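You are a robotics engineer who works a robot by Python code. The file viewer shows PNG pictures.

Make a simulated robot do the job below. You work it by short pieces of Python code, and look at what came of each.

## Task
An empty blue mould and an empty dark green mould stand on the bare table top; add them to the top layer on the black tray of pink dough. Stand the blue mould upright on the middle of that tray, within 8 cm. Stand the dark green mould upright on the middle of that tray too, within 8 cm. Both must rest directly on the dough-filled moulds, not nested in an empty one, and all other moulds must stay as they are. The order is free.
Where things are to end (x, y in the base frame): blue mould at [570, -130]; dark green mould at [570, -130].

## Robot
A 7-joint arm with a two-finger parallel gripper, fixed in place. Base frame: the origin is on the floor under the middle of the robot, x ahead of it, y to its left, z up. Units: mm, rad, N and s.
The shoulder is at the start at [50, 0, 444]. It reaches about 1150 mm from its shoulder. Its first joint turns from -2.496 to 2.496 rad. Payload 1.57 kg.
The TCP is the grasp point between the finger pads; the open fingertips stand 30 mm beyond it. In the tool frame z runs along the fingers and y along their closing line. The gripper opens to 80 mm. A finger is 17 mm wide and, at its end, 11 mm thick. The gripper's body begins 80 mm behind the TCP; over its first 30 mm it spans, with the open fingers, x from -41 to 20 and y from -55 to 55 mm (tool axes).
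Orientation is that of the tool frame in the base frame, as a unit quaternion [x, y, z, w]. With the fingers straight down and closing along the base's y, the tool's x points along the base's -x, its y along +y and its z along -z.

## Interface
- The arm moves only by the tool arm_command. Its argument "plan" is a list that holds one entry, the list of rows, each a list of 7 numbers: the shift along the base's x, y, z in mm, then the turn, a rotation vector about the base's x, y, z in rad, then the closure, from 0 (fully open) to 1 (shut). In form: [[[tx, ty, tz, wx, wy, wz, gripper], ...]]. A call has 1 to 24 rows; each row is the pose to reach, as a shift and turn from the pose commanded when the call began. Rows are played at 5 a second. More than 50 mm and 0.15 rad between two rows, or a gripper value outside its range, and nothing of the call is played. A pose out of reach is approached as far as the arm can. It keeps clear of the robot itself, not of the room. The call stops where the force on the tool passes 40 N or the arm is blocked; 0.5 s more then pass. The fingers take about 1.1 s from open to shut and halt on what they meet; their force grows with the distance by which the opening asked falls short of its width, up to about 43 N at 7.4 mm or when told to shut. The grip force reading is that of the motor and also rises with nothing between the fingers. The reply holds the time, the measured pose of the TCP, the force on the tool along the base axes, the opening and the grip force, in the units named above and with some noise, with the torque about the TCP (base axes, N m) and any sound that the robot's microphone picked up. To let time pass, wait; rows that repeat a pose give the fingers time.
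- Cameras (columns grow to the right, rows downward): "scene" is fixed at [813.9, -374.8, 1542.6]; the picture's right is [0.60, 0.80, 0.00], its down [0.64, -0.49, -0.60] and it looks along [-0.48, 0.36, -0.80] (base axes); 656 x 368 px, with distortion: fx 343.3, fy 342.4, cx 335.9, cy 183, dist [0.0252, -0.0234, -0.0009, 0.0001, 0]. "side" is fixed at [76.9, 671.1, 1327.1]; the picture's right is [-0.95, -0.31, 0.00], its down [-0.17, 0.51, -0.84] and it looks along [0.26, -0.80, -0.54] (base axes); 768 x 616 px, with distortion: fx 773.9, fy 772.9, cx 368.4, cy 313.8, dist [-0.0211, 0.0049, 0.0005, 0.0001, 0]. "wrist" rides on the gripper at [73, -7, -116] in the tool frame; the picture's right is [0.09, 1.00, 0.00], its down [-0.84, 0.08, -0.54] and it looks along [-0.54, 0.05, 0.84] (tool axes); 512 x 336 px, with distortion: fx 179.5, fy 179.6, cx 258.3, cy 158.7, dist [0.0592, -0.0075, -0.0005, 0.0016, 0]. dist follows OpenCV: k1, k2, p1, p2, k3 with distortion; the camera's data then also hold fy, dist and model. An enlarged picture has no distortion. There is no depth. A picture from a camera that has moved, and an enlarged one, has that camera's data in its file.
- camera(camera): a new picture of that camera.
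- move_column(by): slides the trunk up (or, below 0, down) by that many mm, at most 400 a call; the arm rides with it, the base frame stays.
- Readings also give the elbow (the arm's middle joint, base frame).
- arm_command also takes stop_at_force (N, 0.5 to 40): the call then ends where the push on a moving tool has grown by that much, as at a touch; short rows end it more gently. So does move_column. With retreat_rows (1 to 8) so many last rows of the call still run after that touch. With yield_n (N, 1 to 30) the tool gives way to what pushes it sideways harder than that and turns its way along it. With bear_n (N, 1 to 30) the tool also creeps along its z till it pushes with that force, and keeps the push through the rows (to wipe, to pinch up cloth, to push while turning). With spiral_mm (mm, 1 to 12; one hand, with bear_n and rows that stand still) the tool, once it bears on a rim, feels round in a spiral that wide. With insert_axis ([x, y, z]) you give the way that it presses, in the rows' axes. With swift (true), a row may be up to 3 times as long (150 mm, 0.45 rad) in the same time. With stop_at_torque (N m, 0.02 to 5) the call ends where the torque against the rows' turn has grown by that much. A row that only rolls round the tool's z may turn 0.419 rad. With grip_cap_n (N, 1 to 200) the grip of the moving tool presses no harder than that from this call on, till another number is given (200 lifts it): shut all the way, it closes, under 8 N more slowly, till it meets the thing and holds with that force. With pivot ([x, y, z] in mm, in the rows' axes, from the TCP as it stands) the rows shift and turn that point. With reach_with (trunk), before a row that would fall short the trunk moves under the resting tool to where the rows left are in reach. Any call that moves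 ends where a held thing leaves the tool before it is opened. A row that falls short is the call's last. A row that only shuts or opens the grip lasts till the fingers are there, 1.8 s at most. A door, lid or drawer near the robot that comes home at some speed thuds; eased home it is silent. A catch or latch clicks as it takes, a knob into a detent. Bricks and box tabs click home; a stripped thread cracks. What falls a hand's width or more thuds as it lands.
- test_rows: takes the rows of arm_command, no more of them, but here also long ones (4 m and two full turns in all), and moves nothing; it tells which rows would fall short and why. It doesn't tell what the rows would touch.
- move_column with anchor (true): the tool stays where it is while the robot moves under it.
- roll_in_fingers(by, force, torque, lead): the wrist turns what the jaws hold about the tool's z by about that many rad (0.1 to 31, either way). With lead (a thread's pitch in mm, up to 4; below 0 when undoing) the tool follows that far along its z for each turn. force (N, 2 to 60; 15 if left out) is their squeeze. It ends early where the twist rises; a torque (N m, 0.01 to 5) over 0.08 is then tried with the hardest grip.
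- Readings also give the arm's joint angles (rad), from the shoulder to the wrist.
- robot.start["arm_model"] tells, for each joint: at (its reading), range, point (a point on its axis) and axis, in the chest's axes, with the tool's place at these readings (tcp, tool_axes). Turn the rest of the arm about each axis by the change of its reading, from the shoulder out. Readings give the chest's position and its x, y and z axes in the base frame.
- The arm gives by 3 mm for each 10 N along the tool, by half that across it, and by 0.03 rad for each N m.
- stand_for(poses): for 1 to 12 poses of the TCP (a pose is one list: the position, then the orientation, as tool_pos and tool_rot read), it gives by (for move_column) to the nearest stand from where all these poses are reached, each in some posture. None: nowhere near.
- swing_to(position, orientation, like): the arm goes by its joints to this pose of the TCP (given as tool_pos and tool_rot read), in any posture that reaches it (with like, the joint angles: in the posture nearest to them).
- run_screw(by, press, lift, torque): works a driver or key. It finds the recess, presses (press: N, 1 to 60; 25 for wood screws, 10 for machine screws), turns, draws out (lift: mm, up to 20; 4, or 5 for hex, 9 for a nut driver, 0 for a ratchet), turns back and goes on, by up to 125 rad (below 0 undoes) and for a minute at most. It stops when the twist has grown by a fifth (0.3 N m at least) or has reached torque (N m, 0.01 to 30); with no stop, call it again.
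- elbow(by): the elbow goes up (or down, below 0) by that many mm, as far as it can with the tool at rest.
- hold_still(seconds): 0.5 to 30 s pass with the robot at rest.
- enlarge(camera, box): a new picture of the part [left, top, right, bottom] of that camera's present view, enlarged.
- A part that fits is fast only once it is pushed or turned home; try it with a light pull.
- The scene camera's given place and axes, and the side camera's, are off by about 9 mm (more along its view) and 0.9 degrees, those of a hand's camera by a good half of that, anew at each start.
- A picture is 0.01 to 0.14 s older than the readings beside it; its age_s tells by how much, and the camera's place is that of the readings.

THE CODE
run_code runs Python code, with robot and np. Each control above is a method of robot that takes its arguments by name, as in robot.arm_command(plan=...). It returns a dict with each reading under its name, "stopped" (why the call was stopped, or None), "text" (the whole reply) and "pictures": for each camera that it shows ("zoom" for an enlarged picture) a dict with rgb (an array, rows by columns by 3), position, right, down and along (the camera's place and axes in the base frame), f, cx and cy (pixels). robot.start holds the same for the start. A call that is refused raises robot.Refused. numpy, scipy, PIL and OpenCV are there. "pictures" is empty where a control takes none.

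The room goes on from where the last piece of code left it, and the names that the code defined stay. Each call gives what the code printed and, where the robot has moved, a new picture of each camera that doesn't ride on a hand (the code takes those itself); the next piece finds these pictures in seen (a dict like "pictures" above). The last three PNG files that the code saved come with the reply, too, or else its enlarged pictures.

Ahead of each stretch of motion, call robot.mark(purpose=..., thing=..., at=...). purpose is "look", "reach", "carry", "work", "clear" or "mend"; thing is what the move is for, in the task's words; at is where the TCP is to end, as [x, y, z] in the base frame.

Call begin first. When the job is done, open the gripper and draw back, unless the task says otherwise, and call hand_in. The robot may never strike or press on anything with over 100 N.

Request:
begin()

```text
The code runs in /workdir/runs/start0.
t: 0.0
tool_pos: [276.2, -263.3, 737.4]
tool_rot: [-0.001, 1.0, -0.001, 0.0]
force: [0.0, 0.4, 0.2]
wrist_torque: [0.02, -0.01, 0.01]
grip_width: 80.0
gripper_force: 0.2
joint angles: [0.949, -0.028, -0.065, 0.401, 0.129, 0.541, -0.955]
elbow: [139.9, -70.0, 1042.2]
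trunk travel left (down, up): [-164.0, 46.0]
chest position: [-0.6, 0.4, 529.6]
chest axes: [[1.0, 0.0, -0.0001], [0.0, 1.0, -0.0002], [0.0001, 0.0002, 1.0]]
at 0 s; pictures: scene, side
```

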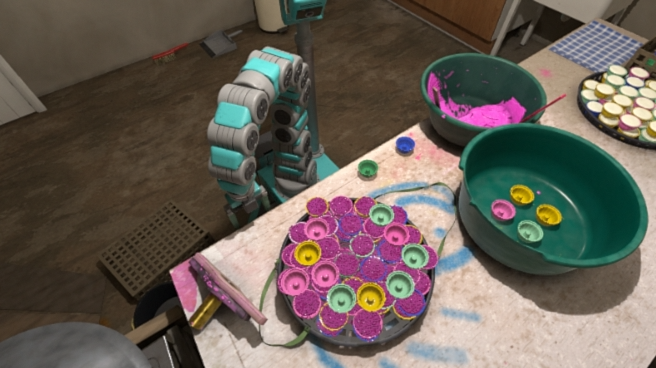

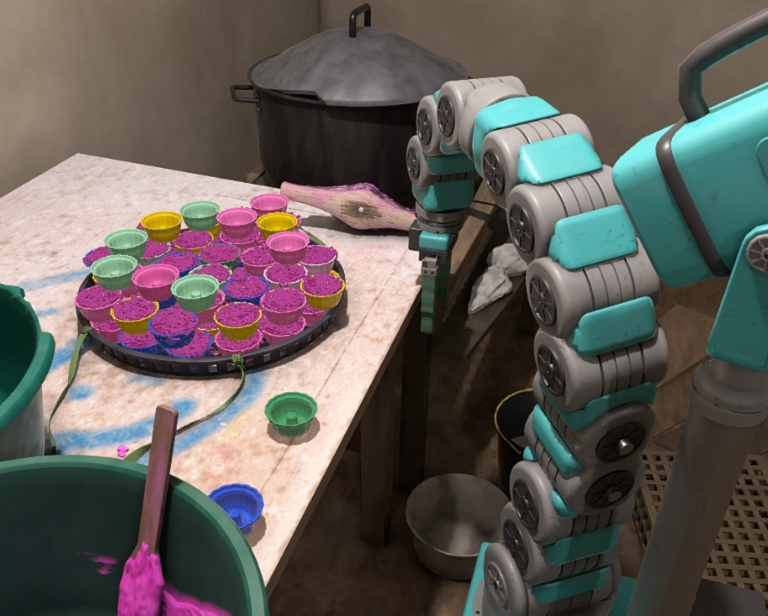

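```python
from PIL import Image
import cv2, json
print({k:(v if k not in('pictures',) else list(v)) for k,v in robot.start.items()})
def save(p,n,s=1):
    im=Image.fromarray(np.asarray(p['rgb']).astype(np.uint8))
    if s!=1: im=im.resize((int(im.width*s),int(im.height*s)),Image.LANCZOS)
    im.save(n)
def info(p): return {k:(v if k!='rgb' else v.shape) for k,v in p.items()}
Z={}
Z['sc_tray']=robot.enlarge(camera='scene',box=[265,185,450,355])['pictures']['zoom']
Z['si_tray']=robot.enlarge(camera='side',box=[65,175,360,385])['pictures']['zoom']
w=robot.camera(camera='wrist')['pictures']['wrist']
for k in Z: print(info(Z[k])); save(Z[k],k+'.png')
print(info(w)); save(w,'w.png',2)
```

```text
{'stopped': None, 'text': 't: 0.0\ntool_pos: [276.2, -263.3, 737.4]\ntool_rot: [-0.001, 1.0, -0.001, 0.0]\nforce: [0.0, 0.4, 0.2]\nwrist_torque: [0.02, -0.01, 0.01]\ngrip_width: 80.0\ngripper_force: 0.2\njoint angles: [0.949, -0.028, -0.065, 0.401, 0.129, 0.541, -0.955]\nelbow: [139.9, -70.0, 1042.2]\ntrunk travel left (down, up): [-164.0, 46.0]\nchest position: [-0.6, 0.4, 529.6]\nchest axes: [[1.0, 0.0, -0.0001], [0.0, 1.0, -0.0002], [0.0001, 0.0002, 1.0]]', 't': 0.0, 'tool_pos': [276.2, -263.3, 737.4], 'tool_rot': [-0.001, 1.0, -0.001, 0.0], 'force': [0.0, 0.4, 0.2], 'wrist_torque': [0.02, -0.01, 0.01], 'grip_width': 80.0, 'gripper_force': 0.2, 'joint angles': [0.949, -0.028, -0.065, 0.401, 0.129, 0.541, -0.955], 'elbow': [139.9, -70.0, 1042.2], 'trunk travel left (down, up)': [-164.0, 46.0], 'chest position': [-0.6, 0.4, 529.6], 'chest axes': [[1.0, 0.0, -0.0001], [0.0, 1.0, -0.0002], [0.0001, 0.0002, 1.0]], 'pictures': ['scene', 'wrist', 'side'], 'arm_model': {'at': [0.94998, -0.0288, -0.06475, 0.40073, 0.12915, 0.54192, -0.95522], 'range': [[-2.46091, 2.46091], [-0.41888, 0.64577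], [-0.62832, 0.62832], [-0.29671, 0.64577], [-2.86234, 2.86234], [-0.68068, 0.68068], [-3.00197, 3.00197]], 'point': [[49.9, -0.1, -84.7], [46.3, 4.9, 144.1], [42.9, 17.7, 287.3], [139.9, -70.5, 511.6], [181.4, -129.1, 515.5], [276.1, -262.7, 423.5], [276.1, -262.7, 363.5]], 'axis': [[0.0001, 0.0002, -1.0], [2.4403, 1.745, 0.0007], [1.159, -1.6209, 0.1719], [3.2524, 2.271, -0.5142], [0.5774, -0.8147, 0.0541], [2.4476, 1.7348, 0.0002], [-0.0003, 0.0006, -1.0]], 'slides': [False, False, False, False, False, False, False], 'tcp': [276.1, -262.6, 208.5], 'tool_axes': [[-1.0, -0.001, 0.0003], [-0.001, 1.0, 0.0006], [-0.0003, 0.0006, -1.0]]}}
{'position': array([ 813.9, -374.8, 1542.6]), 'right': array([0.6048, 0.7964, 0.    ]), 'down': array([ 0.6388, -0.4851, -0.5971]), 'along': array([-0.4755,  0.3611, -0.8022]), 'f': 754.0, 'cx': 280.7, 'cy': -4.4, 'age_s': 0.04, 'rgb': (373, 656, 3)}
{'position': array([  76.9,  671.1, 1327.1]), 'right': array([-0.9499, -0.3127,  0.    ]), 'down': array([-0.1686,  0.5123, -0.8421]), 'along': array([ 0.2633, -0.7999, -0.5393]), 'f': 2006.2, 'cx': 789.7, 'cy': 395.4, 'age_s': 0.014, 'rgb': (614, 768, 3)}
{'position': array([ 202.5, -270.5,  853.2]), 'right': array([-0.0931,  0.9957,  0.0011]), 'down': array([0.8366, 0.0776, 0.5423]), 'along': array([ 0.5398,  0.0514, -0.8402]), 'f': 179.5, 'cx': 258.3, 'cy': 158.7, 'fy': 179.6, 'dist': array([ 0.0592, -0.0075, -0.0005,  0.0016,  0.    ]), 'model': 'radial', 'age_s': 0.015, 'rgb': (336, 512, 3)}
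at 0 s; pictures: sc_tray.png, si_tray.png, w.png
```

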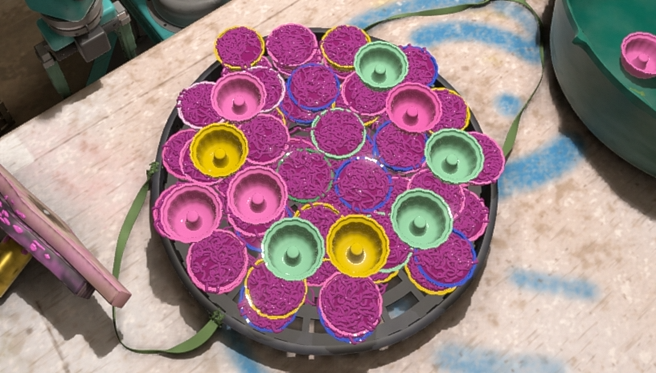

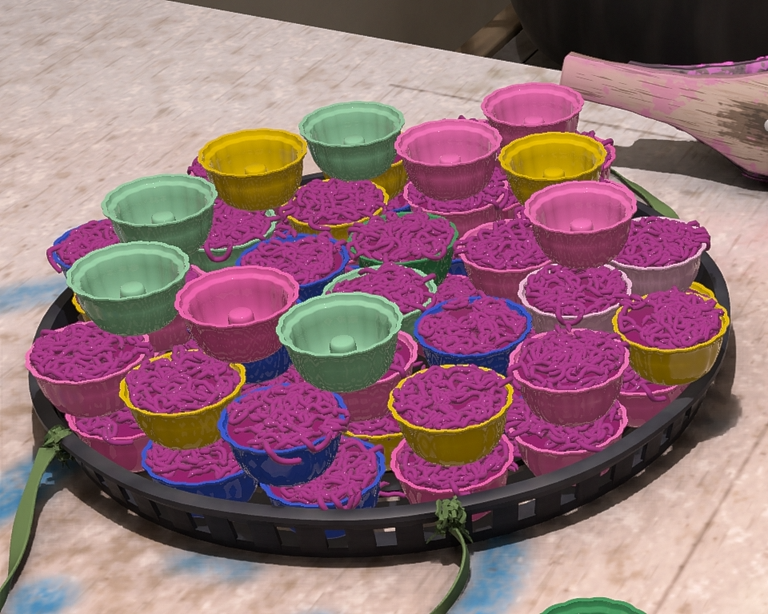

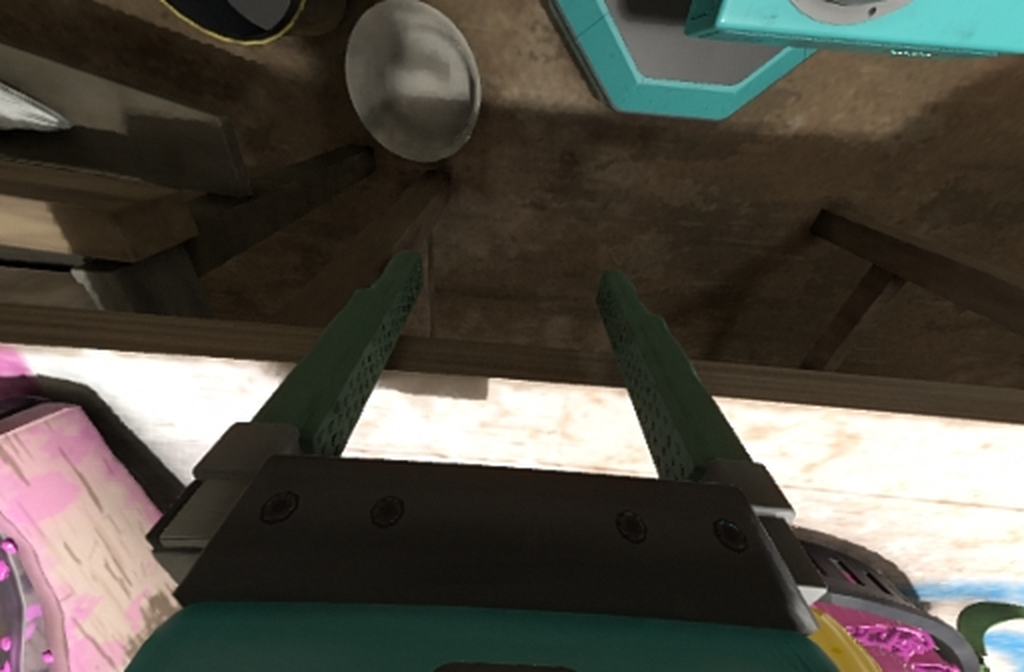

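```python
Z['sc_m']=robot.enlarge(camera='scene',box=[335,125,445,187])['pictures']['zoom']
Z['si_g']=robot.enlarge(camera='side',box=[227,362,355,465])['pictures']['zoom']
Z['si_b']=robot.enlarge(camera='side',box=[172,455,300,558])['pictures']['zoom']
for k in ['sc_m','si_g','si_b']: print(info(Z[k])); save(Z[k],k+'.png',1.5 if k=='sc_m' else 1)
for k in ['scene','side']: print(info(robot.start['pictures'][k]))
```

```text
{'position': array([ 813.9, -374.8, 1542.6]), 'right': array([0.6048, 0.7964, 0.    ]), 'down': array([ 0.6388, -0.4851, -0.5971]), 'along': array([-0.4755,  0.3611, -0.8022]), 'f': 2051.6, 'cx': 5.4, 'cy': 347.8, 'age_s': 0.04, 'rgb': (373, 656, 3)}
{'position': array([  76.9,  671.1, 1327.1]), 'right': array([-0.9499, -0.3127,  0.    ]), 'down': array([-0.1686,  0.5123, -0.8421]), 'along': array([ 0.2633, -0.7999, -0.5393]), 'f': 4601.5, 'cx': 844.5, 'cy': -287.1, 'age_s': 0.014, 'rgb': (614, 768, 3)}
{'position': array([  76.9,  671.1, 1327.1]), 'right': array([-0.9499, -0.3127,  0.    ]), 'down': array([-0.1686,  0.5123, -0.8421]), 'along': array([ 0.2633, -0.7999, -0.5393]), 'f': 4582.8, 'cx': 1170.1, 'cy': -837.9, 'age_s': 0.014, 'rgb': (614, 768, 3)}
{'position': array([ 813.9, -374.8, 1542.6]), 'right': array([0.6048, 0.7964, 0.    ]), 'down': array([ 0.6388, -0.4851, -0.5971]), 'along': array([-0.4755,  0.3611, -0.8022]), 'f': 343.3, 'cx': 335.9, 'cy': 183.0, 'fy': 342.4, 'dist': array([ 0.0252, -0.0234, -0.0009,  0.0001,  0.    ]), 'model': 'radial', 'age_s': 0.04, 'rgb': (368, 656, 3)}
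{'position': array([  76.9,  671.1, 1327.1]), 'right': array([-0.9499, -0.3127,  0.    ]), 'down': array([-0.1686,  0.5123, -0.8421]), 'along': array([ 0.2633, -0.7999, -0.5393]), 'f': 773.9, 'cx': 368.4, 'cy': 313.8, 'fy': 772.9, 'dist': array([-0.0211,  0.0049,  0.0005,  0.0001,  0.    ]), 'model': 'radial', 'age_s': 0.014, 'rgb': (616, 768, 3)}
at 0 s; pictures: sc_m.png, si_g.png, si_b.png
```

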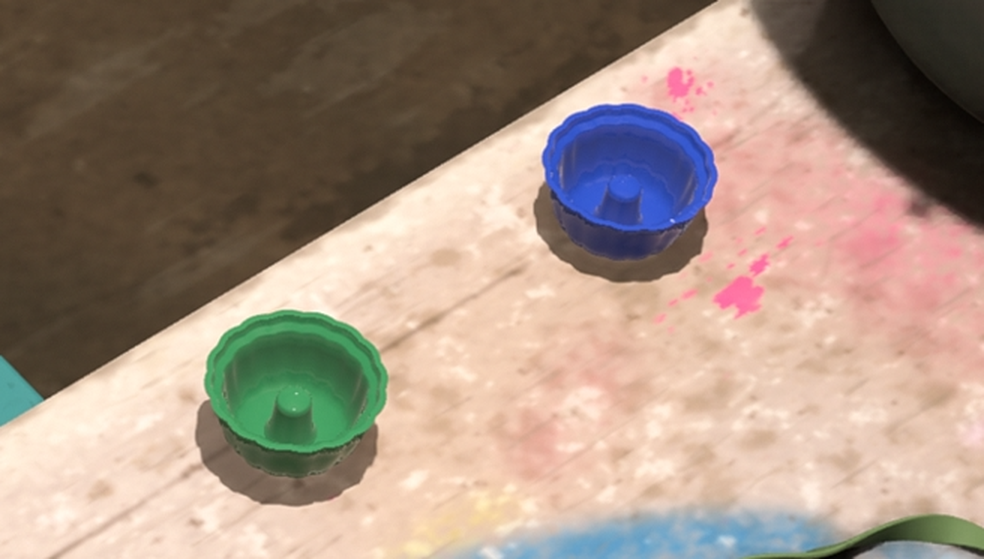

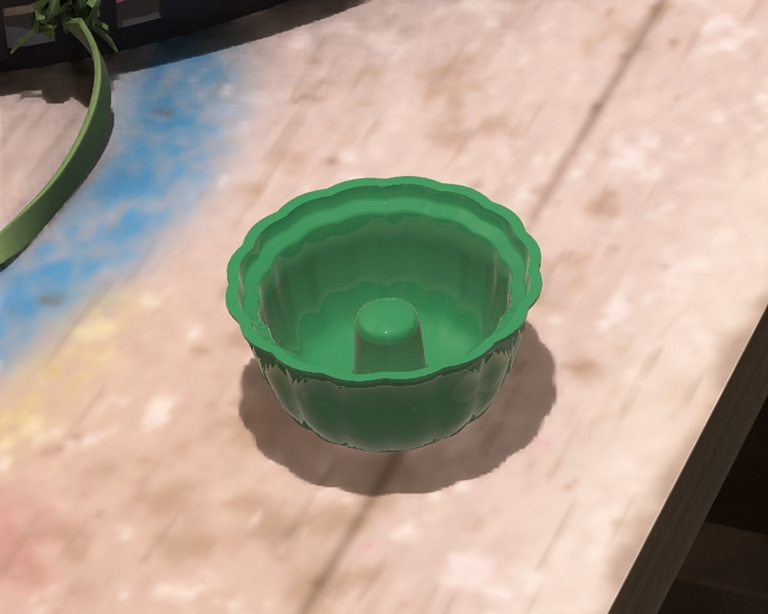

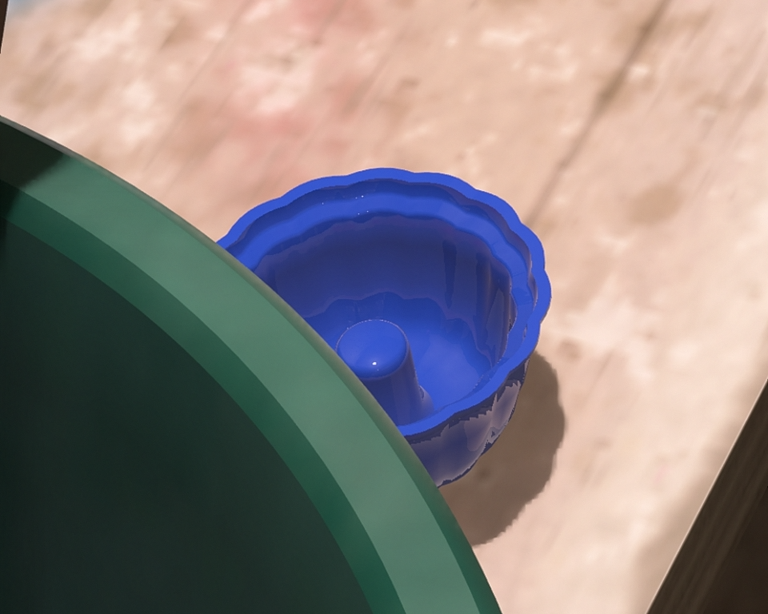

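```python
def ray(p,u,v):
    fx=p['f'];fy=p.get('fy',fx)
    if 'dist' in p:
        K=np.array([[fx,0,p['cx']],[0,fy,p['cy']],[0,0,1]])
        x,y=cv2.undistortPoints(np.array([[[u,v]]],float),K,np.array(p['dist']))[0,0]
    else: x,y=(u-p['cx'])/fx,(v-p['cy'])/fy
    d=x*np.array(p['right'])+y*np.array(p['down'])+np.array(p['along'])
    return np.array(p['position'],float),d/np.linalg.norm(d)
def proj(p,X):
    X=np.atleast_2d(X)-np.array(p['position'])
    c=np.stack([X@p['right'],X@p['down'],X@p['along']],1)
    fx=p['f'];fy=p.get('fy',fx)
    K=np.array([[fx,0,p['cx']],[0,fy,p['cy']],[0,0,1]])
    return cv2.projectPoints(c,np.zeros(3),np.zeros(3),K,np.array(p.get('dist',np.zeros(5))))[0][:,0]
def tri(*rs):
    A=np.zeros((3,3));b=np.zeros(3)
    for o,d in rs:
        M=np.eye(3)-np.outer(d,d);A+=M;b+=M@o
    X=np.linalg.solve(A,b)
    return X,[round(float(np.linalg.norm(np.cross(X-o,d))),1) for o,d in rs]
def atz(r,z):
    o,d=r;return o+d*(z-o[2])/d[2]
np.set_printoptions(precision=2,suppress=True)
print('g rim',tri(ray(Z['sc_m'],296/1.5,380/1.5),ray(Z['si_g'],384,278)))
print('g post',tri(ray(Z['sc_m'],293/1.5,402/1.5),ray(Z['si_g'],387,320)))
print('b rim',tri(ray(Z['sc_m'],630/1.5,166/1.5),ray(Z['si_b'],377,300)))
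print('b post',tri(ray(Z['sc_m'],624/1.5,186/1.5),ray(Z['si_b'],372,346)))
pairs={'mint_near':((381,64),(339,324)),'pink1':((413,106),(237,294)),'mint2':((454,156),(127,270)),'mint3':((422,218),(159,200)),'yel1':((357,244),(252,153)),'mint4':((293,249),(351,124)),'pink2':((257,195),(448,142)),'pink3':((190,212),(532,103)),'yel2':((219,150),(552,154)),'pink4':((238,96),(580,205)),
'F_mint':((338,133),(381,291)),'F_dgreen':((304,176),(402,237)),'F_blue':((363,184),(293,260)),'F_blue2':((314,88),(473,322)),'F_yel':((346,47),(451,397)),'F_pink':((291,46),(570,357)),'F_yel2':((240,47),(671,317)),'F_yel3':((320,229),(335,203))}
T={}
for k,(a,b) in pairs.items():
    T[k]=tri(ray(Z['sc_tray'],*a),ray(Z['si_tray'],*b));print(k,T[k])
Z['sc_h']=robot.enlarge(camera='scene',box=[195,170,305,232])['pictures']['zoom']
Z['si_h']=robot.enlarge(camera='side',box=[350,215,510,343])['pictures']['zoom']
Z['sc_c']=robot.enlarge(camera='scene',box=[305,225,415,287])['pictures']['zoom']
for k in ['sc_h','si_h','sc_c']: save(Z[k],k+'.png',1.5 if k[:2]=='sc' else 1)
```

```text
g rim (array([368.02,  73.83, 779.93]), [4.9, 4.9])
g post (array([368.29,  73.32, 769.38]), [5.0, 5.0])
b rim (array([364.17, 222.91, 780.14]), [6.6, 6.6])
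b post (array([364.76, 223.19, 770.16]), [5.5, 5.5])
mint_near (array([536.17, -32.87, 845.9 ]), [4.1, 4.1])
pink1 (array([595.29, -41.13, 847.41]), [3.8, 3.8])
mint2 (array([660.68, -46.84, 846.5 ]), [3.8, 3.8])
mint3 (array([ 687.38, -116.  ,  847.1 ]), [3.8, 3.8])
yel1 (array([ 669.56, -180.29,  847.29]), [3.0, 3.0])
mint4 (array([ 636.84, -230.29,  846.95]), [3.5, 3.5])
pink2 (array([ 574.66, -226.07,  846.7 ]), [3.7, 3.7])
pink3 (array([ 550.56, -286.32,  847.57]), [3.1, 3.1])
yel2 (array([ 513.58, -228.78,  847.  ]), [4.0, 4.0])
pink4 (array([ 475.12, -178.15,  846.81]), [3.9, 3.9])
F_mint (array([ 560.25, -111.74,  816.53]), [4.8, 4.8])
F_dgreen (array([ 577.03, -169.38,  815.95]), [3.7, 3.7])
F_blue (array([ 619.8 , -127.67,  816.48]), [4.1, 4.1])
F_blue2 (array([501.91, -97.84, 816.26]), [5.1, 5.1])
F_yel (array([482.14, -34.23, 814.72]), [4.5, 4.5])
F_pink (array([442.74, -83.66, 815.2 ]), [4.8, 4.8])
F_yel2 (array([ 408.81, -131.52,  816.83]), [5.2, 5.2])
F_yel3 (array([ 629.78, -191.39,  817.37]), [3.8, 3.8])
at 0 s; pictures: sc_h.png, si_h.png, sc_c.png
```

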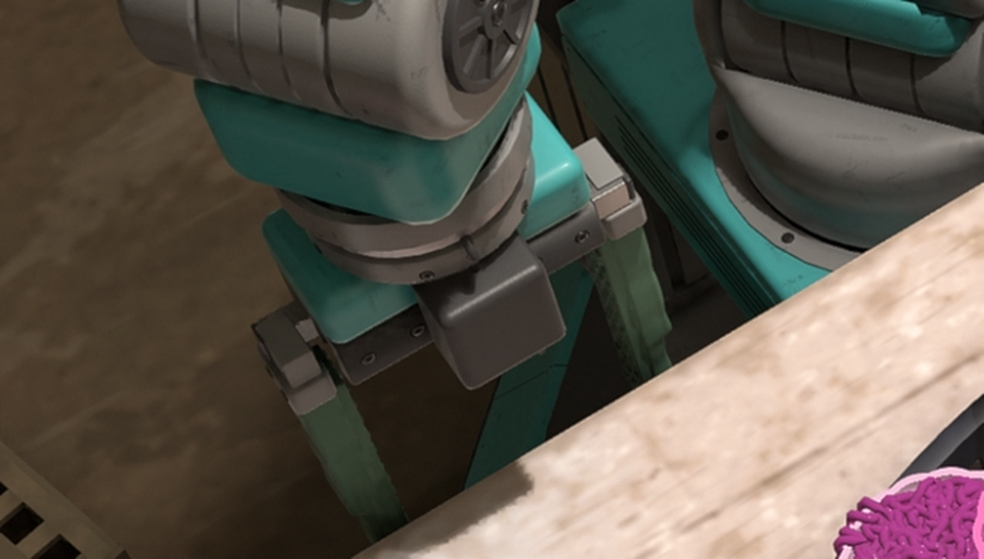

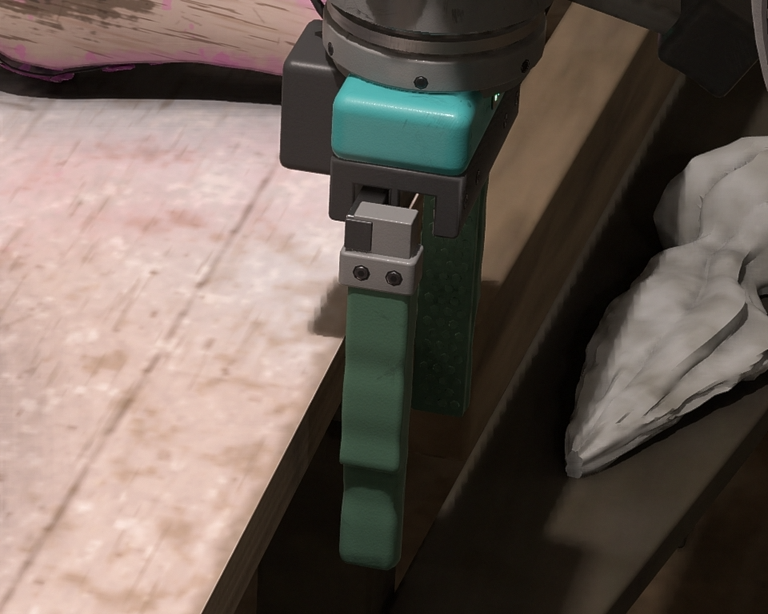

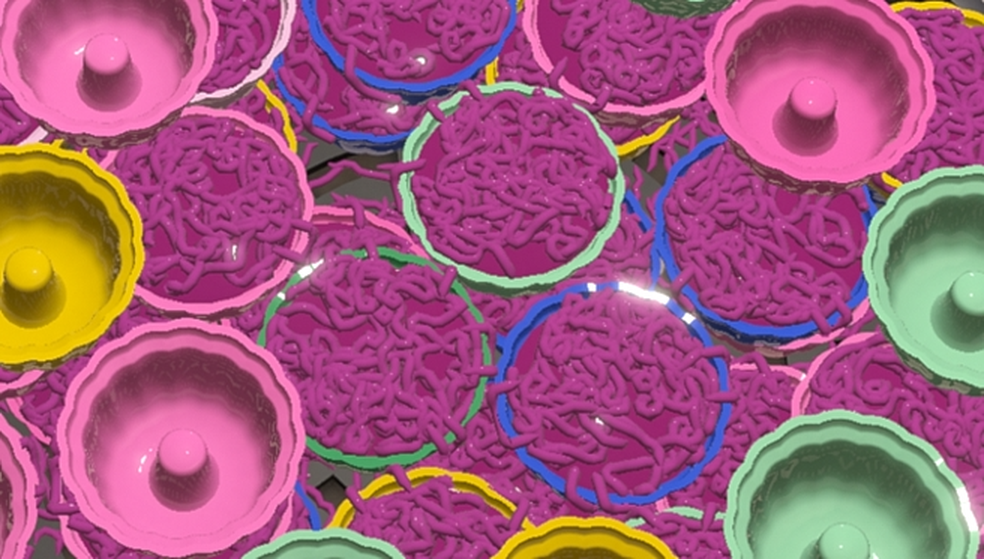

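```python
S=robot.start['pictures']
Z['sc_bowl']=robot.enlarge(camera='scene',box=[350,40,600,190])['pictures']['zoom']
save(Z['sc_bowl'],'a.png',1.5)
print(info(Z['sc_bowl']))
# predicted finger tips
tp=np.array(robot.start['tool_pos'])
pts=np.array([tp+[sx*8.5,sy,-30] for sy in (51,40,-40,-51) for sx in (1,-1)])
print(proj(Z['si_h'],pts)); print(proj(w,pts)*2)
q=[0,1,0,0]
print(robot.stand_for(poses=[[368,74,795]+q,[364,223,795]+q,[364,223,920]+q,[620,-128,860]+q,[620,-128,920]+q,[560,-112,860]+q,[290,-230,860]+q]))
for P in ([276,-263,830],[368,74,860],[368,74,795],[364,223,795],[364,223,920],[620,-128,930],[620,-128,860]):
    print(P,robot.test_rows(plan=[[list(np.array(P)-tp)+[0,0,0,0]]])['text'])
```

```text
{'position': array([ 813.9, -374.8, 1542.6]), 'right': array([0.6, 0.8, 0. ]), 'down': array([ 0.64, -0.49, -0.6 ]), 'along': array([-0.48,  0.36, -0.8 ]), 'f': 854.6, 'cx': -16.1, 'cy': 355.2, 'age_s': 0.04, 'rgb': (373, 656, 3)}
[[355.42 590.19]
 [411.38 600.41]
 [364.84 570.35]
 [420.39 580.4 ]
 [429.09 435.05]
 [481.83 444.03]
 [437.37 417.59]
 [489.76 426.44]]
[[623.26 305.08]
 [633.15 272.3 ]
 [600.06 303.25]
 [608.57 270.33]
 [428.4  289.37]
 [426.74 254.77]
 [403.93 287.34]
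 [400.76 252.41]]
{'stopped': None, 'text': 'by: None', 'by': None, 'pictures': {}}
[276, -263, 830] every row is in reach
[368, 74, 860] would fall short: row 1 (row 1: joint 6 at its end (1 is at the shoulder); short by 22.0 mm and 0.0 rad; no clear posture reaches the last pose from here; it does with the tool turned by [0.262, 0.0, 0.0] rad about the base axes; with reach_with the robot looks for a place from which the rows are in reach)
[368, 74, 795] every row is in reach
[364, 223, 795] every row is in reach
[364, 223, 920] would fall short: row 1 (row 1: joint 6 at its end (1 is at the shoulder); short by 190.0 mm and 0.0 rad; no clear posture reaches the last pose from here; it does with the tool turned by [0.192, -0.192, 0.0] rad about the base axes; with reach_with the robot looks for a place from which the rows are in reach)
[620, -128, 930] would fall short: row 1 (row 1: joint 6 at its end (1 is at the shoulder); short by 219.0 mm and 0.0 rad; no clear posture reaches the last pose from here; it does with the tool turned by [0.0, -0.524, 0.0] rad about the base axes; with reach_with the robot looks for a place from which the rows are in reach)
[620, -128, 860] would fall short: row 1 (row 1: joint 6 at its end (1 is at the shoulder); short by 143.0 mm and 0.0 rad; no clear posture reaches the last pose from here; it does with the tool turned by [0.367, -0.367, 0.0] rad about the base axes; with reach_with the robot looks for a place from which the rows are in reach)
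at 0 s; pictures: scene, side, a.png
```

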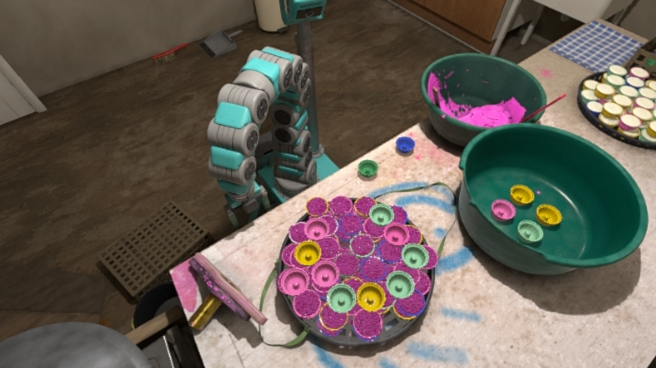

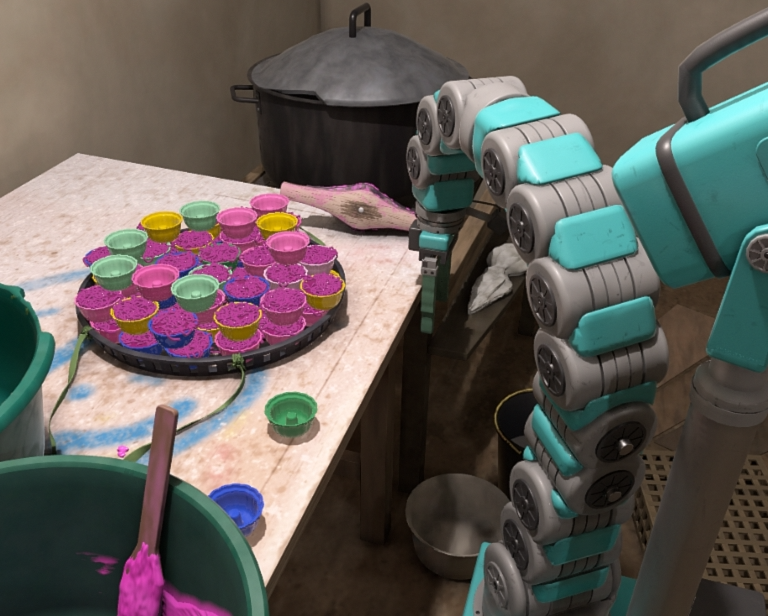

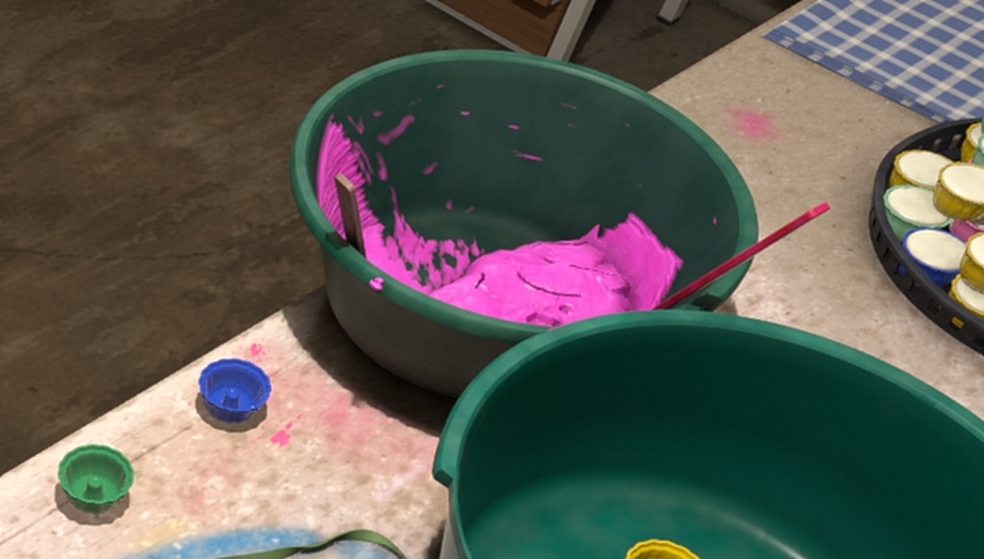

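```python
from scipy.spatial.transform import Rotation as Rot
import time
R0=Rot.from_quat([0,1,0,0])
def ori(tilt,yaw): return Rot.from_rotvec([0,0,yaw])*Rot.from_rotvec([0,-tilt,0])*R0
t0=time.time()
for tilt in (0.3,0.4,0.5,0.6,0.7):
    out=[]
    for nm,P,yaw in [('g',[362,74,785],0),('gup',[362,74,890],0),('b',[358,223,785],0),('b.5',[358,223,785],0.5),('bup',[358,200,890],0),('m',[555,-112,852],0),('mup',[555,-112,900],0),('f',[615,-128,852],0),('fup',[600,-128,900],0)]:
        out.append((nm,robot.stand_for(poses=[P+list(ori(tilt,yaw).as_quat())])['by']))
    print(tilt,out,time.time()-t0)
```

```text
0.3 [('g', 0.0), ('gup', 0.0), ('b', 0.0), ('b.5', 0.0), ('bup', 0.0), ('m', 0.0), ('mup', 0.0), ('f', 0.0), ('fup', None)] 1.1229145526885986
0.4 [('g', 0.0), ('gup', 0.0), ('b', 0.0), ('b.5', 0.0), ('bup', 0.0), ('m', 0.0), ('mup', 0.0), ('f', 0.0), ('fup', 0.0)] 2.240086317062378
0.5 [('g', 0.0), ('gup', 0.0), ('b', 0.0), ('b.5', 0.0), ('bup', 0.0), ('m', 0.0), ('mup', 0.0), ('f', 0.0), ('fup', 0.0)] 3.3683934211730957
0.6 [('g', 0.0), ('gup', 0.0), ('b', 0.0), ('b.5', 0.0), ('bup', 0.0), ('m', 0.0), ('mup', 0.0), ('f', 0.0), ('fup', 0.0)] 4.497898817062378
0.7 [('g', 0.0), ('gup', 0.0), ('b', 0.0), ('b.5', 0.0), ('bup', 0.0), ('m', 0.0), ('mup', 0.0), ('f', 0.0), ('fup', 0.0)] 5.583487510681152
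at 0 s; pictures: scene, side
```

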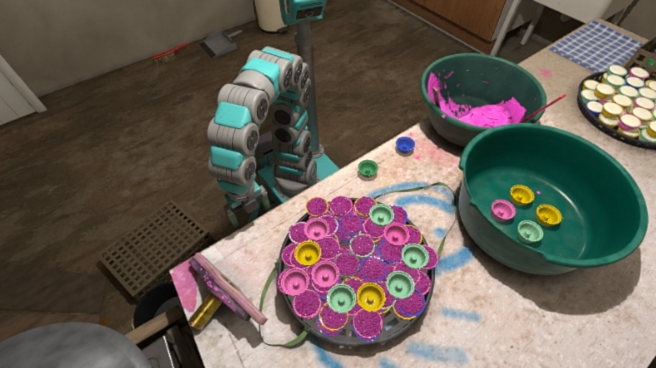

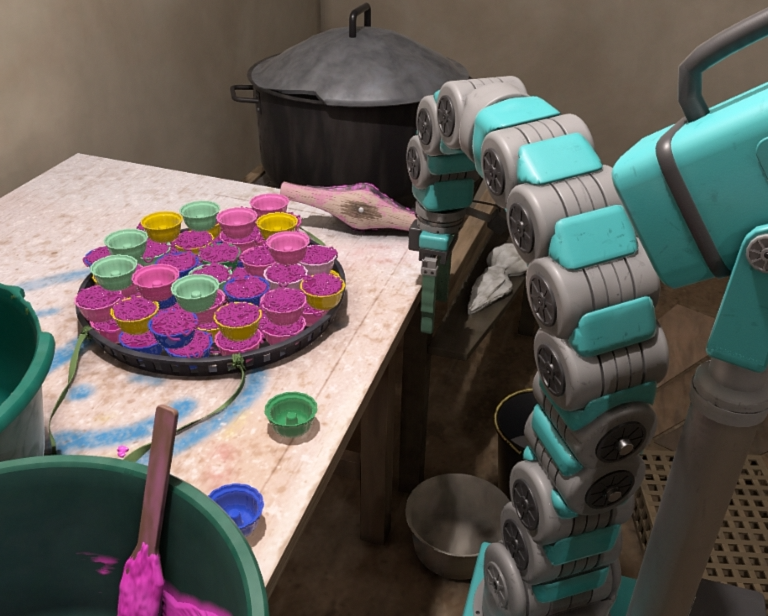

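```python
Rs=Rot.from_quat(robot.start['tool_rot'])
def rows_for(way,p0,r0):
    return [list(np.array(P,float)-p0)+list((R*r0.inv()).as_rotvec())+[g] for P,R,g in way]
for tilt in (0.4,0.5,0.55,0.6,0.7):
    way=[([276,-255,800],ori(0,0)),([290,-150,860],ori(tilt/2,0)),([325,74,850],ori(tilt,0.1)),([362,74,785],ori(tilt,0.1)),([375,60,890],ori(tilt,0.1)),([500,-40,900],ori(tilt,0)),([615,-128,895],ori(tilt,-.1)),([615,-128,852],ori(tilt,-.1)),([590,-128,900],ori(tilt,-.1)),([420,80,900],ori(tilt,.2)),([325,205,850],ori(tilt,.4)),([358,220,785],ori(tilt,.4)),([358,170,880],ori(tilt,.4)),([555,-112,895],ori(tilt,-.1)),([555,-112,852],ori(tilt,-.1))]
    print(tilt,robot.test_rows(plan=[rows_for([(P,R,0) for P,R in way],tp,Rs)])['text'])
from scipy.optimize import least_squares
sc_pts=[(292,165),(305,122),(345,80),(400,57),(470,50),(560,58),(640,90),(710,140),(755,205),(300,205)]
si_pts=[(0,462),(60,456),(120,459),(180,478),(220,508),(250,550),(266,600)]
def res(x):
    r=[]
    for u,v in sc_pts: r.append(np.linalg.norm(atz(ray(Z['sc_bowl'],u/1.5,v/1.5),x[2])[:2]-x[:2])-x[3])
    for u,v in si_pts: r.append(np.linalg.norm(atz(ray(S['side'],u,v),x[2])[:2]-x[:2])-x[3])
    return r
f=least_squares(res,[480,420,880,170]);print(f.x,f.fun)
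print('spoon',tri(ray(Z['sc_bowl'],343/1.5,180/1.5),ray(S['side'],167,408)))
print('edge',[atz(ray(S['side'],u,v),750) for u,v in [(419,287),(270,590)]],[atz(ray(Z['sc_m'],u/1.5,v/1.5),750) for u,v in [(0,425),(720,0)]])
```

```text
0.4 every row is in reach
0.5 every row is in reach
0.55 every row is in reach
0.6 every row is in reach
0.7 every row is in reach
[407.63 475.48 889.02 181.72] [-4.74 -7.52 -5.31 -2.24 -1.49  4.85  0.82 -1.1   1.03 -2.11 -3.9  -2.71
  1.16  4.44  5.14  6.22  7.47]
spoon (array([367.44, 290.92, 952.27]), [5.1, 5.1])
edge [array([ 311.13, -277.11,  750.  ]), array([299.25, 275.47, 750.  ])] [array([310.92,   3.82, 750.  ]), array([312. , 334.8, 750. ])]
at 0 s; pictures: scene, side
```

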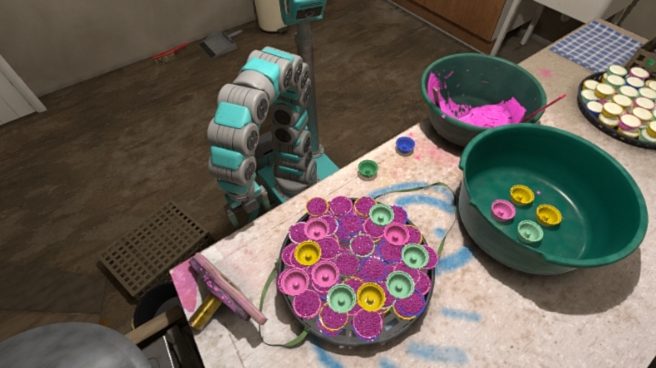

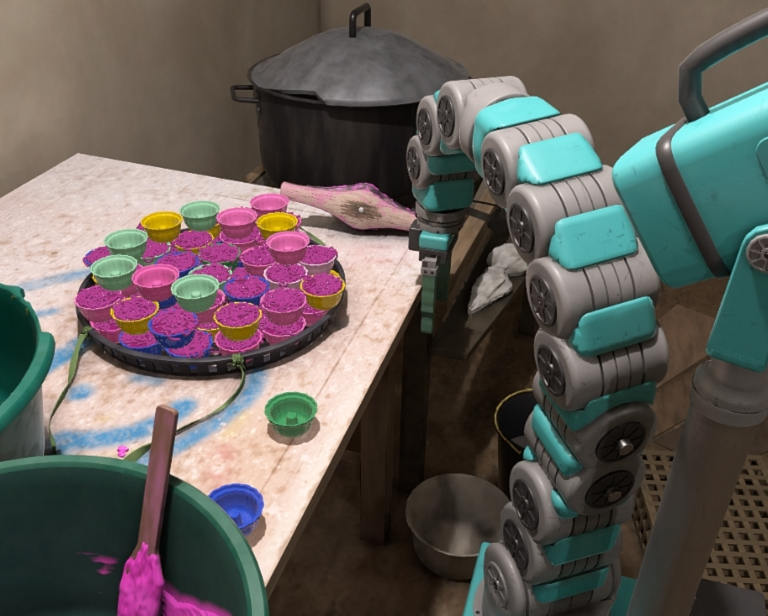

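```python
from scipy.interpolate import PchipInterpolator
cmd={'p':tp.copy(),'R':Rs,'tilt':0.,'yaw':0.,'g':0.}
def path(way,n,dwell=0):
    # way: list of (x,y,z,tilt,yaw,g); smooth curve with eased timing
    W=np.array([list(cmd['p'])+[cmd['tilt'],cmd['yaw'],cmd['g']]]+[list(x) for x in way],float)
    s=np.r_[0,np.cumsum(np.maximum(np.linalg.norm(np.diff(W[:,:3],axis=0),axis=1),1e-3))]
    f=PchipInterpolator(s/s[-1],W)
    t=(np.arange(n)+.5)/n
    v=np.sin(np.minimum(1,np.minimum(t,1-t)/0.3)*np.pi/2)
    Q=f(np.clip(np.cumsum(v)/v.sum(),0,1))
    return np.vstack([Q]+[Q[-1:]]*dwell)
def torows(Q): return [[float(a) for a in r] for r in rows_for([(q[:3],ori(q[3],q[4]),float(np.clip(q[5],0,1))) for q in Q],cmd['p'],cmd['R'])]
def play(Q,**kw):
    rows=torows(Q)
    t=robot.test_rows(plan=[rows])['text']
    if 'every row' not in t: print('NOT PLAYED',t); return None
    r=robot.arm_command(plan=[rows],**kw)
    q=Q[-1]; cmd.update(p=np.array(q[:3]),R=ori(q[3],q[4]),tilt=q[3],yaw=q[4],g=q[5])
    if r['stopped']: cmd['p']=np.array(r['tool_pos'])
    print(r['text']); return r
TILT=0.5
Q=path([(274,-245,805,0.05,0,0),(285,-130,855,0.3,0.03,0),(318,30,865,TILT,0.1,0),(332,70,842,TILT,0.1,0)],16)
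print(Q)
robot.mark(purpose='reach',thing='dark green mould',at=[332,70,842])
r=play(Q)
OBS=[]
def boxat(cam,X,wd):
    p=S[cam];H,Wd=p['rgb'].shape[:2];u,v=proj(p,X)[0];h=wd*H/Wd
    l=int(np.clip(u-wd/2,0,Wd-wd));t=int(np.clip(v-h/2,0,H-h-1))
    return [l,t,int(l+wd),int(t+h)]
def look(r,X,w1=110,w2=170):
    o={'r':r}
    o['w']=robot.camera(camera='wrist')['pictures']['wrist']
    o['sc']=robot.enlarge(camera='scene',box=boxat('scene',X,w1))['pictures']['zoom']
    o['si']=robot.enlarge(camera='side',box=boxat('side',X,w2))['pictures']['zoom']
    save(o['w'],'w.png',2);save(o['sc'],'sc.png',1.5);save(o['si'],'si.png');OBS.append(o);return o
o1=look(r,[350,72,810],130,220)
```

```text
[[ 275.83 -263.02  743.57    0.      0.      0.  ]
 [ 274.98 -260.84  761.01    0.01    0.      0.  ]
 [ 274.23 -254.39  785.32    0.03    0.      0.  ]
 [ 274.02 -243.36  807.29    0.05    0.      0.  ]
 [ 275.32 -221.77  825.02    0.11    0.      0.  ]
 [ 278.22 -190.11  839.91    0.18    0.01    0.  ]
 [ 282.   -154.93  850.55    0.25    0.02    0.  ]
 [ 286.   -122.42  855.86    0.31    0.03    0.  ]
 [ 290.95  -90.5   859.04    0.37    0.05    0.  ]
 [ 297.09  -57.71  861.65    0.42    0.07    0.  ]
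 [ 304.12  -25.04  863.57    0.46    0.08    0.  ]
 [ 311.71    6.4   864.71    0.49    0.1     0.  ]
 [ 318.97   33.38  864.75    0.5     0.1     0.  ]
 [ 325.65   53.39  855.08    0.5     0.1     0.  ]
 [ 330.35   65.77  845.29    0.5     0.1     0.  ]
 [ 332.     70.    842.      0.5     0.1     0.  ]]
t: 5.0
tool_pos: [333.3, 70.9, 839.6]
tool_rot: [-0.047, 0.967, 0.014, 0.248]
force: [-0.9, -0.2, -0.3]
wrist_torque: [0.03, -0.02, -0.02]
grip_width: 80.0
gripper_force: 0.0
joint angles: [-0.155, -0.175, -0.087, 0.447, 0.152, 0.461, 0.019]
elbow: [-25.8, 27.1, 1040.6]
joints allow a turn about the tool's z of: [0.0, -4.189]
trunk travel left (down, up): [-164.0, 46.0]
chest position: [0.7, 1.1, 527.9]
chest axes: [[1.0, 0.0, 0.0007], [0.0, 1.0, -0.0012], [-0.0007, 0.0012, 1.0]]
at 5 s; pictures: scene, side, w.png, sc.png, si.png
```

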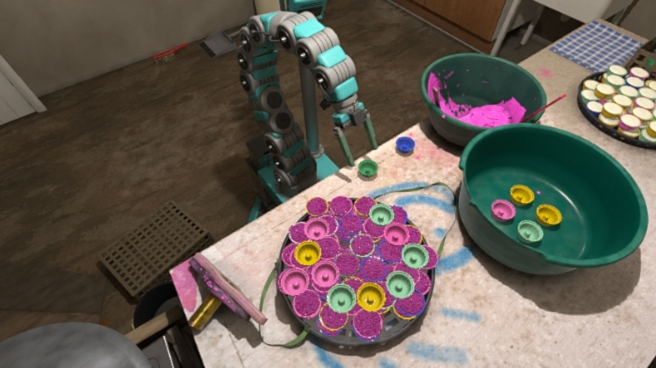

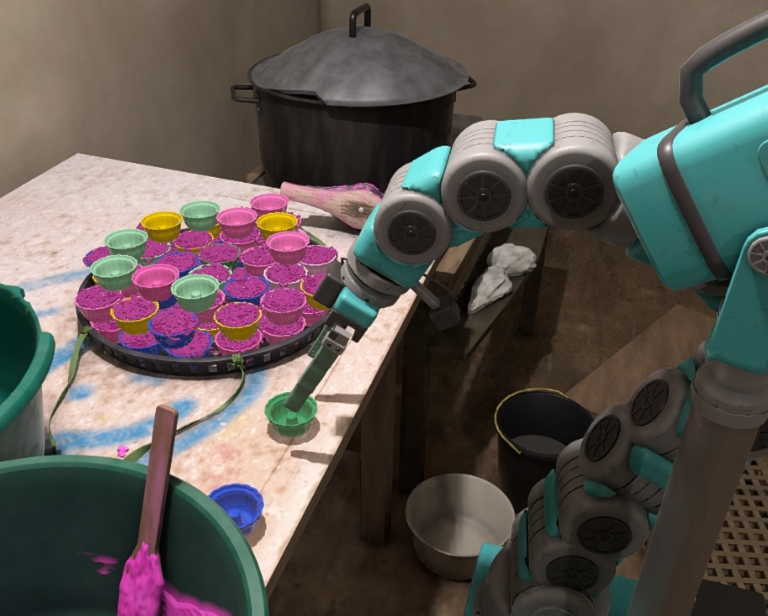

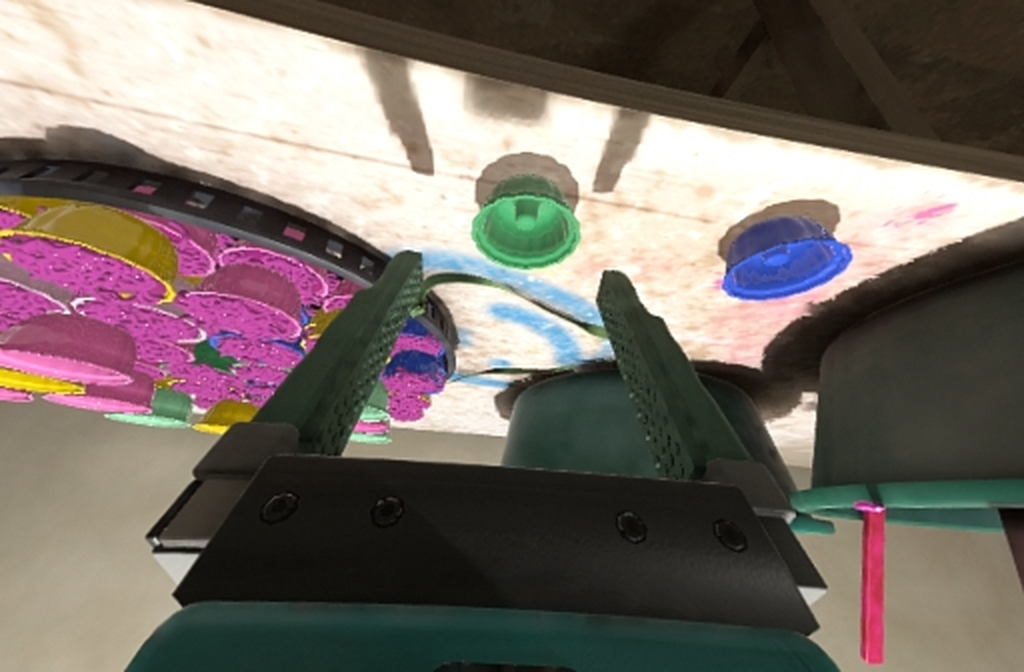

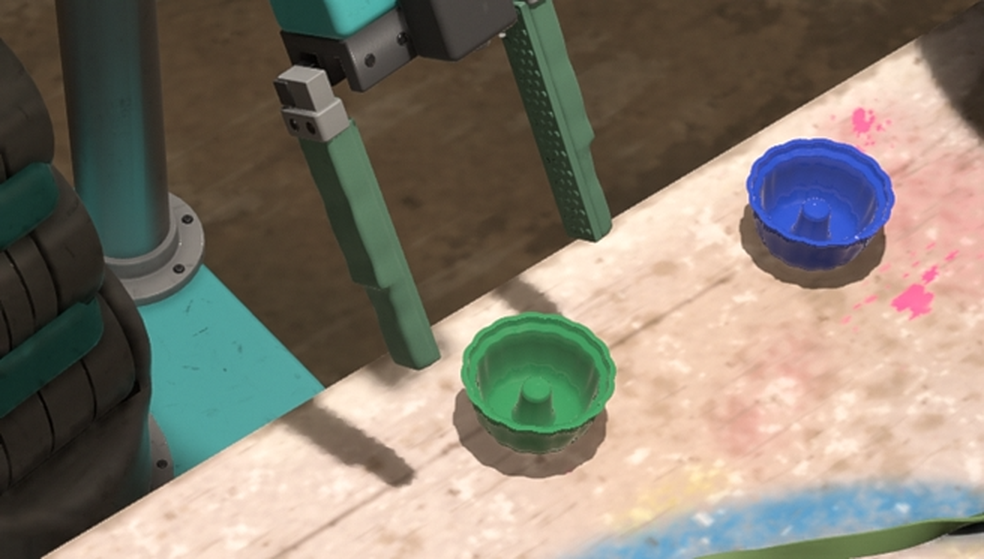

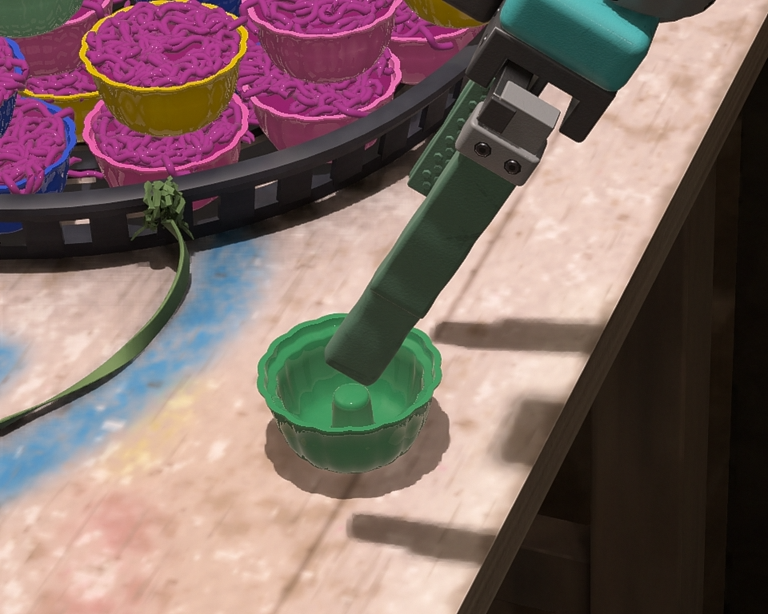

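```python
def tool2base(r,X): return np.array(r['tool_pos'])+Rot.from_quat(r['tool_rot']).apply(X)
tips=np.array([[sx*8.5,sy,30] for sy in (51,40,-40,-51) for sx in (-1,1)])
print(tips)
print(proj(o1['sc'],tool2base(r,tips))*1.5);print(proj(o1['si'],tool2base(r,tips)))
o1['wz']=robot.enlarge(camera='wrist',box=[180,70,340,175])['pictures']['zoom']
o1['wz2']=robot.enlarge(camera='wrist',box=[330,85,450,164])['pictures']['zoom']
save(o1['wz'],'a.png',2);save(o1['wz2'],'b.png',2)
print(proj(o1['wz'],tool2base(r,tips))*2, proj(o1['wz'],[368,74,780])*2)
```

```text
[[ -8.5  51.   30. ]
 [  8.5  51.   30. ]
 [ -8.5  40.   30. ]
 [  8.5  40.   30. ]
 [ -8.5 -40.   30. ]
 [  8.5 -40.   30. ]
 [ -8.5 -51.   30. ]
 [  8.5 -51.   30. ]]
[[603.68 212.96]
 [573.19 206.45]
 [583.62 227.73]
 [553.26 220.99]
 [432.05 339.25]
 [402.74 330.77]
 [410.4  355.18]
 [381.25 346.44]]
[[315.63 393.57]
 [366.05 422.5 ]
 [327.24 370.02]
 [377.06 398.66]
 [404.29 213.67]
 [450.16 240.43]
 [413.97 194.03]
 [459.34 220.54]]
[[837.13 516.7 ]
 [867.14 413.67]
 [764.77 510.78]
 [790.82 407.05]
 [223.88 466.5 ]
 [219.41 357.53]
 [147.43 460.24]
 [138.52 350.52]] [[498.54 344.87]]
at 5 s; pictures: a.png, b.png
```

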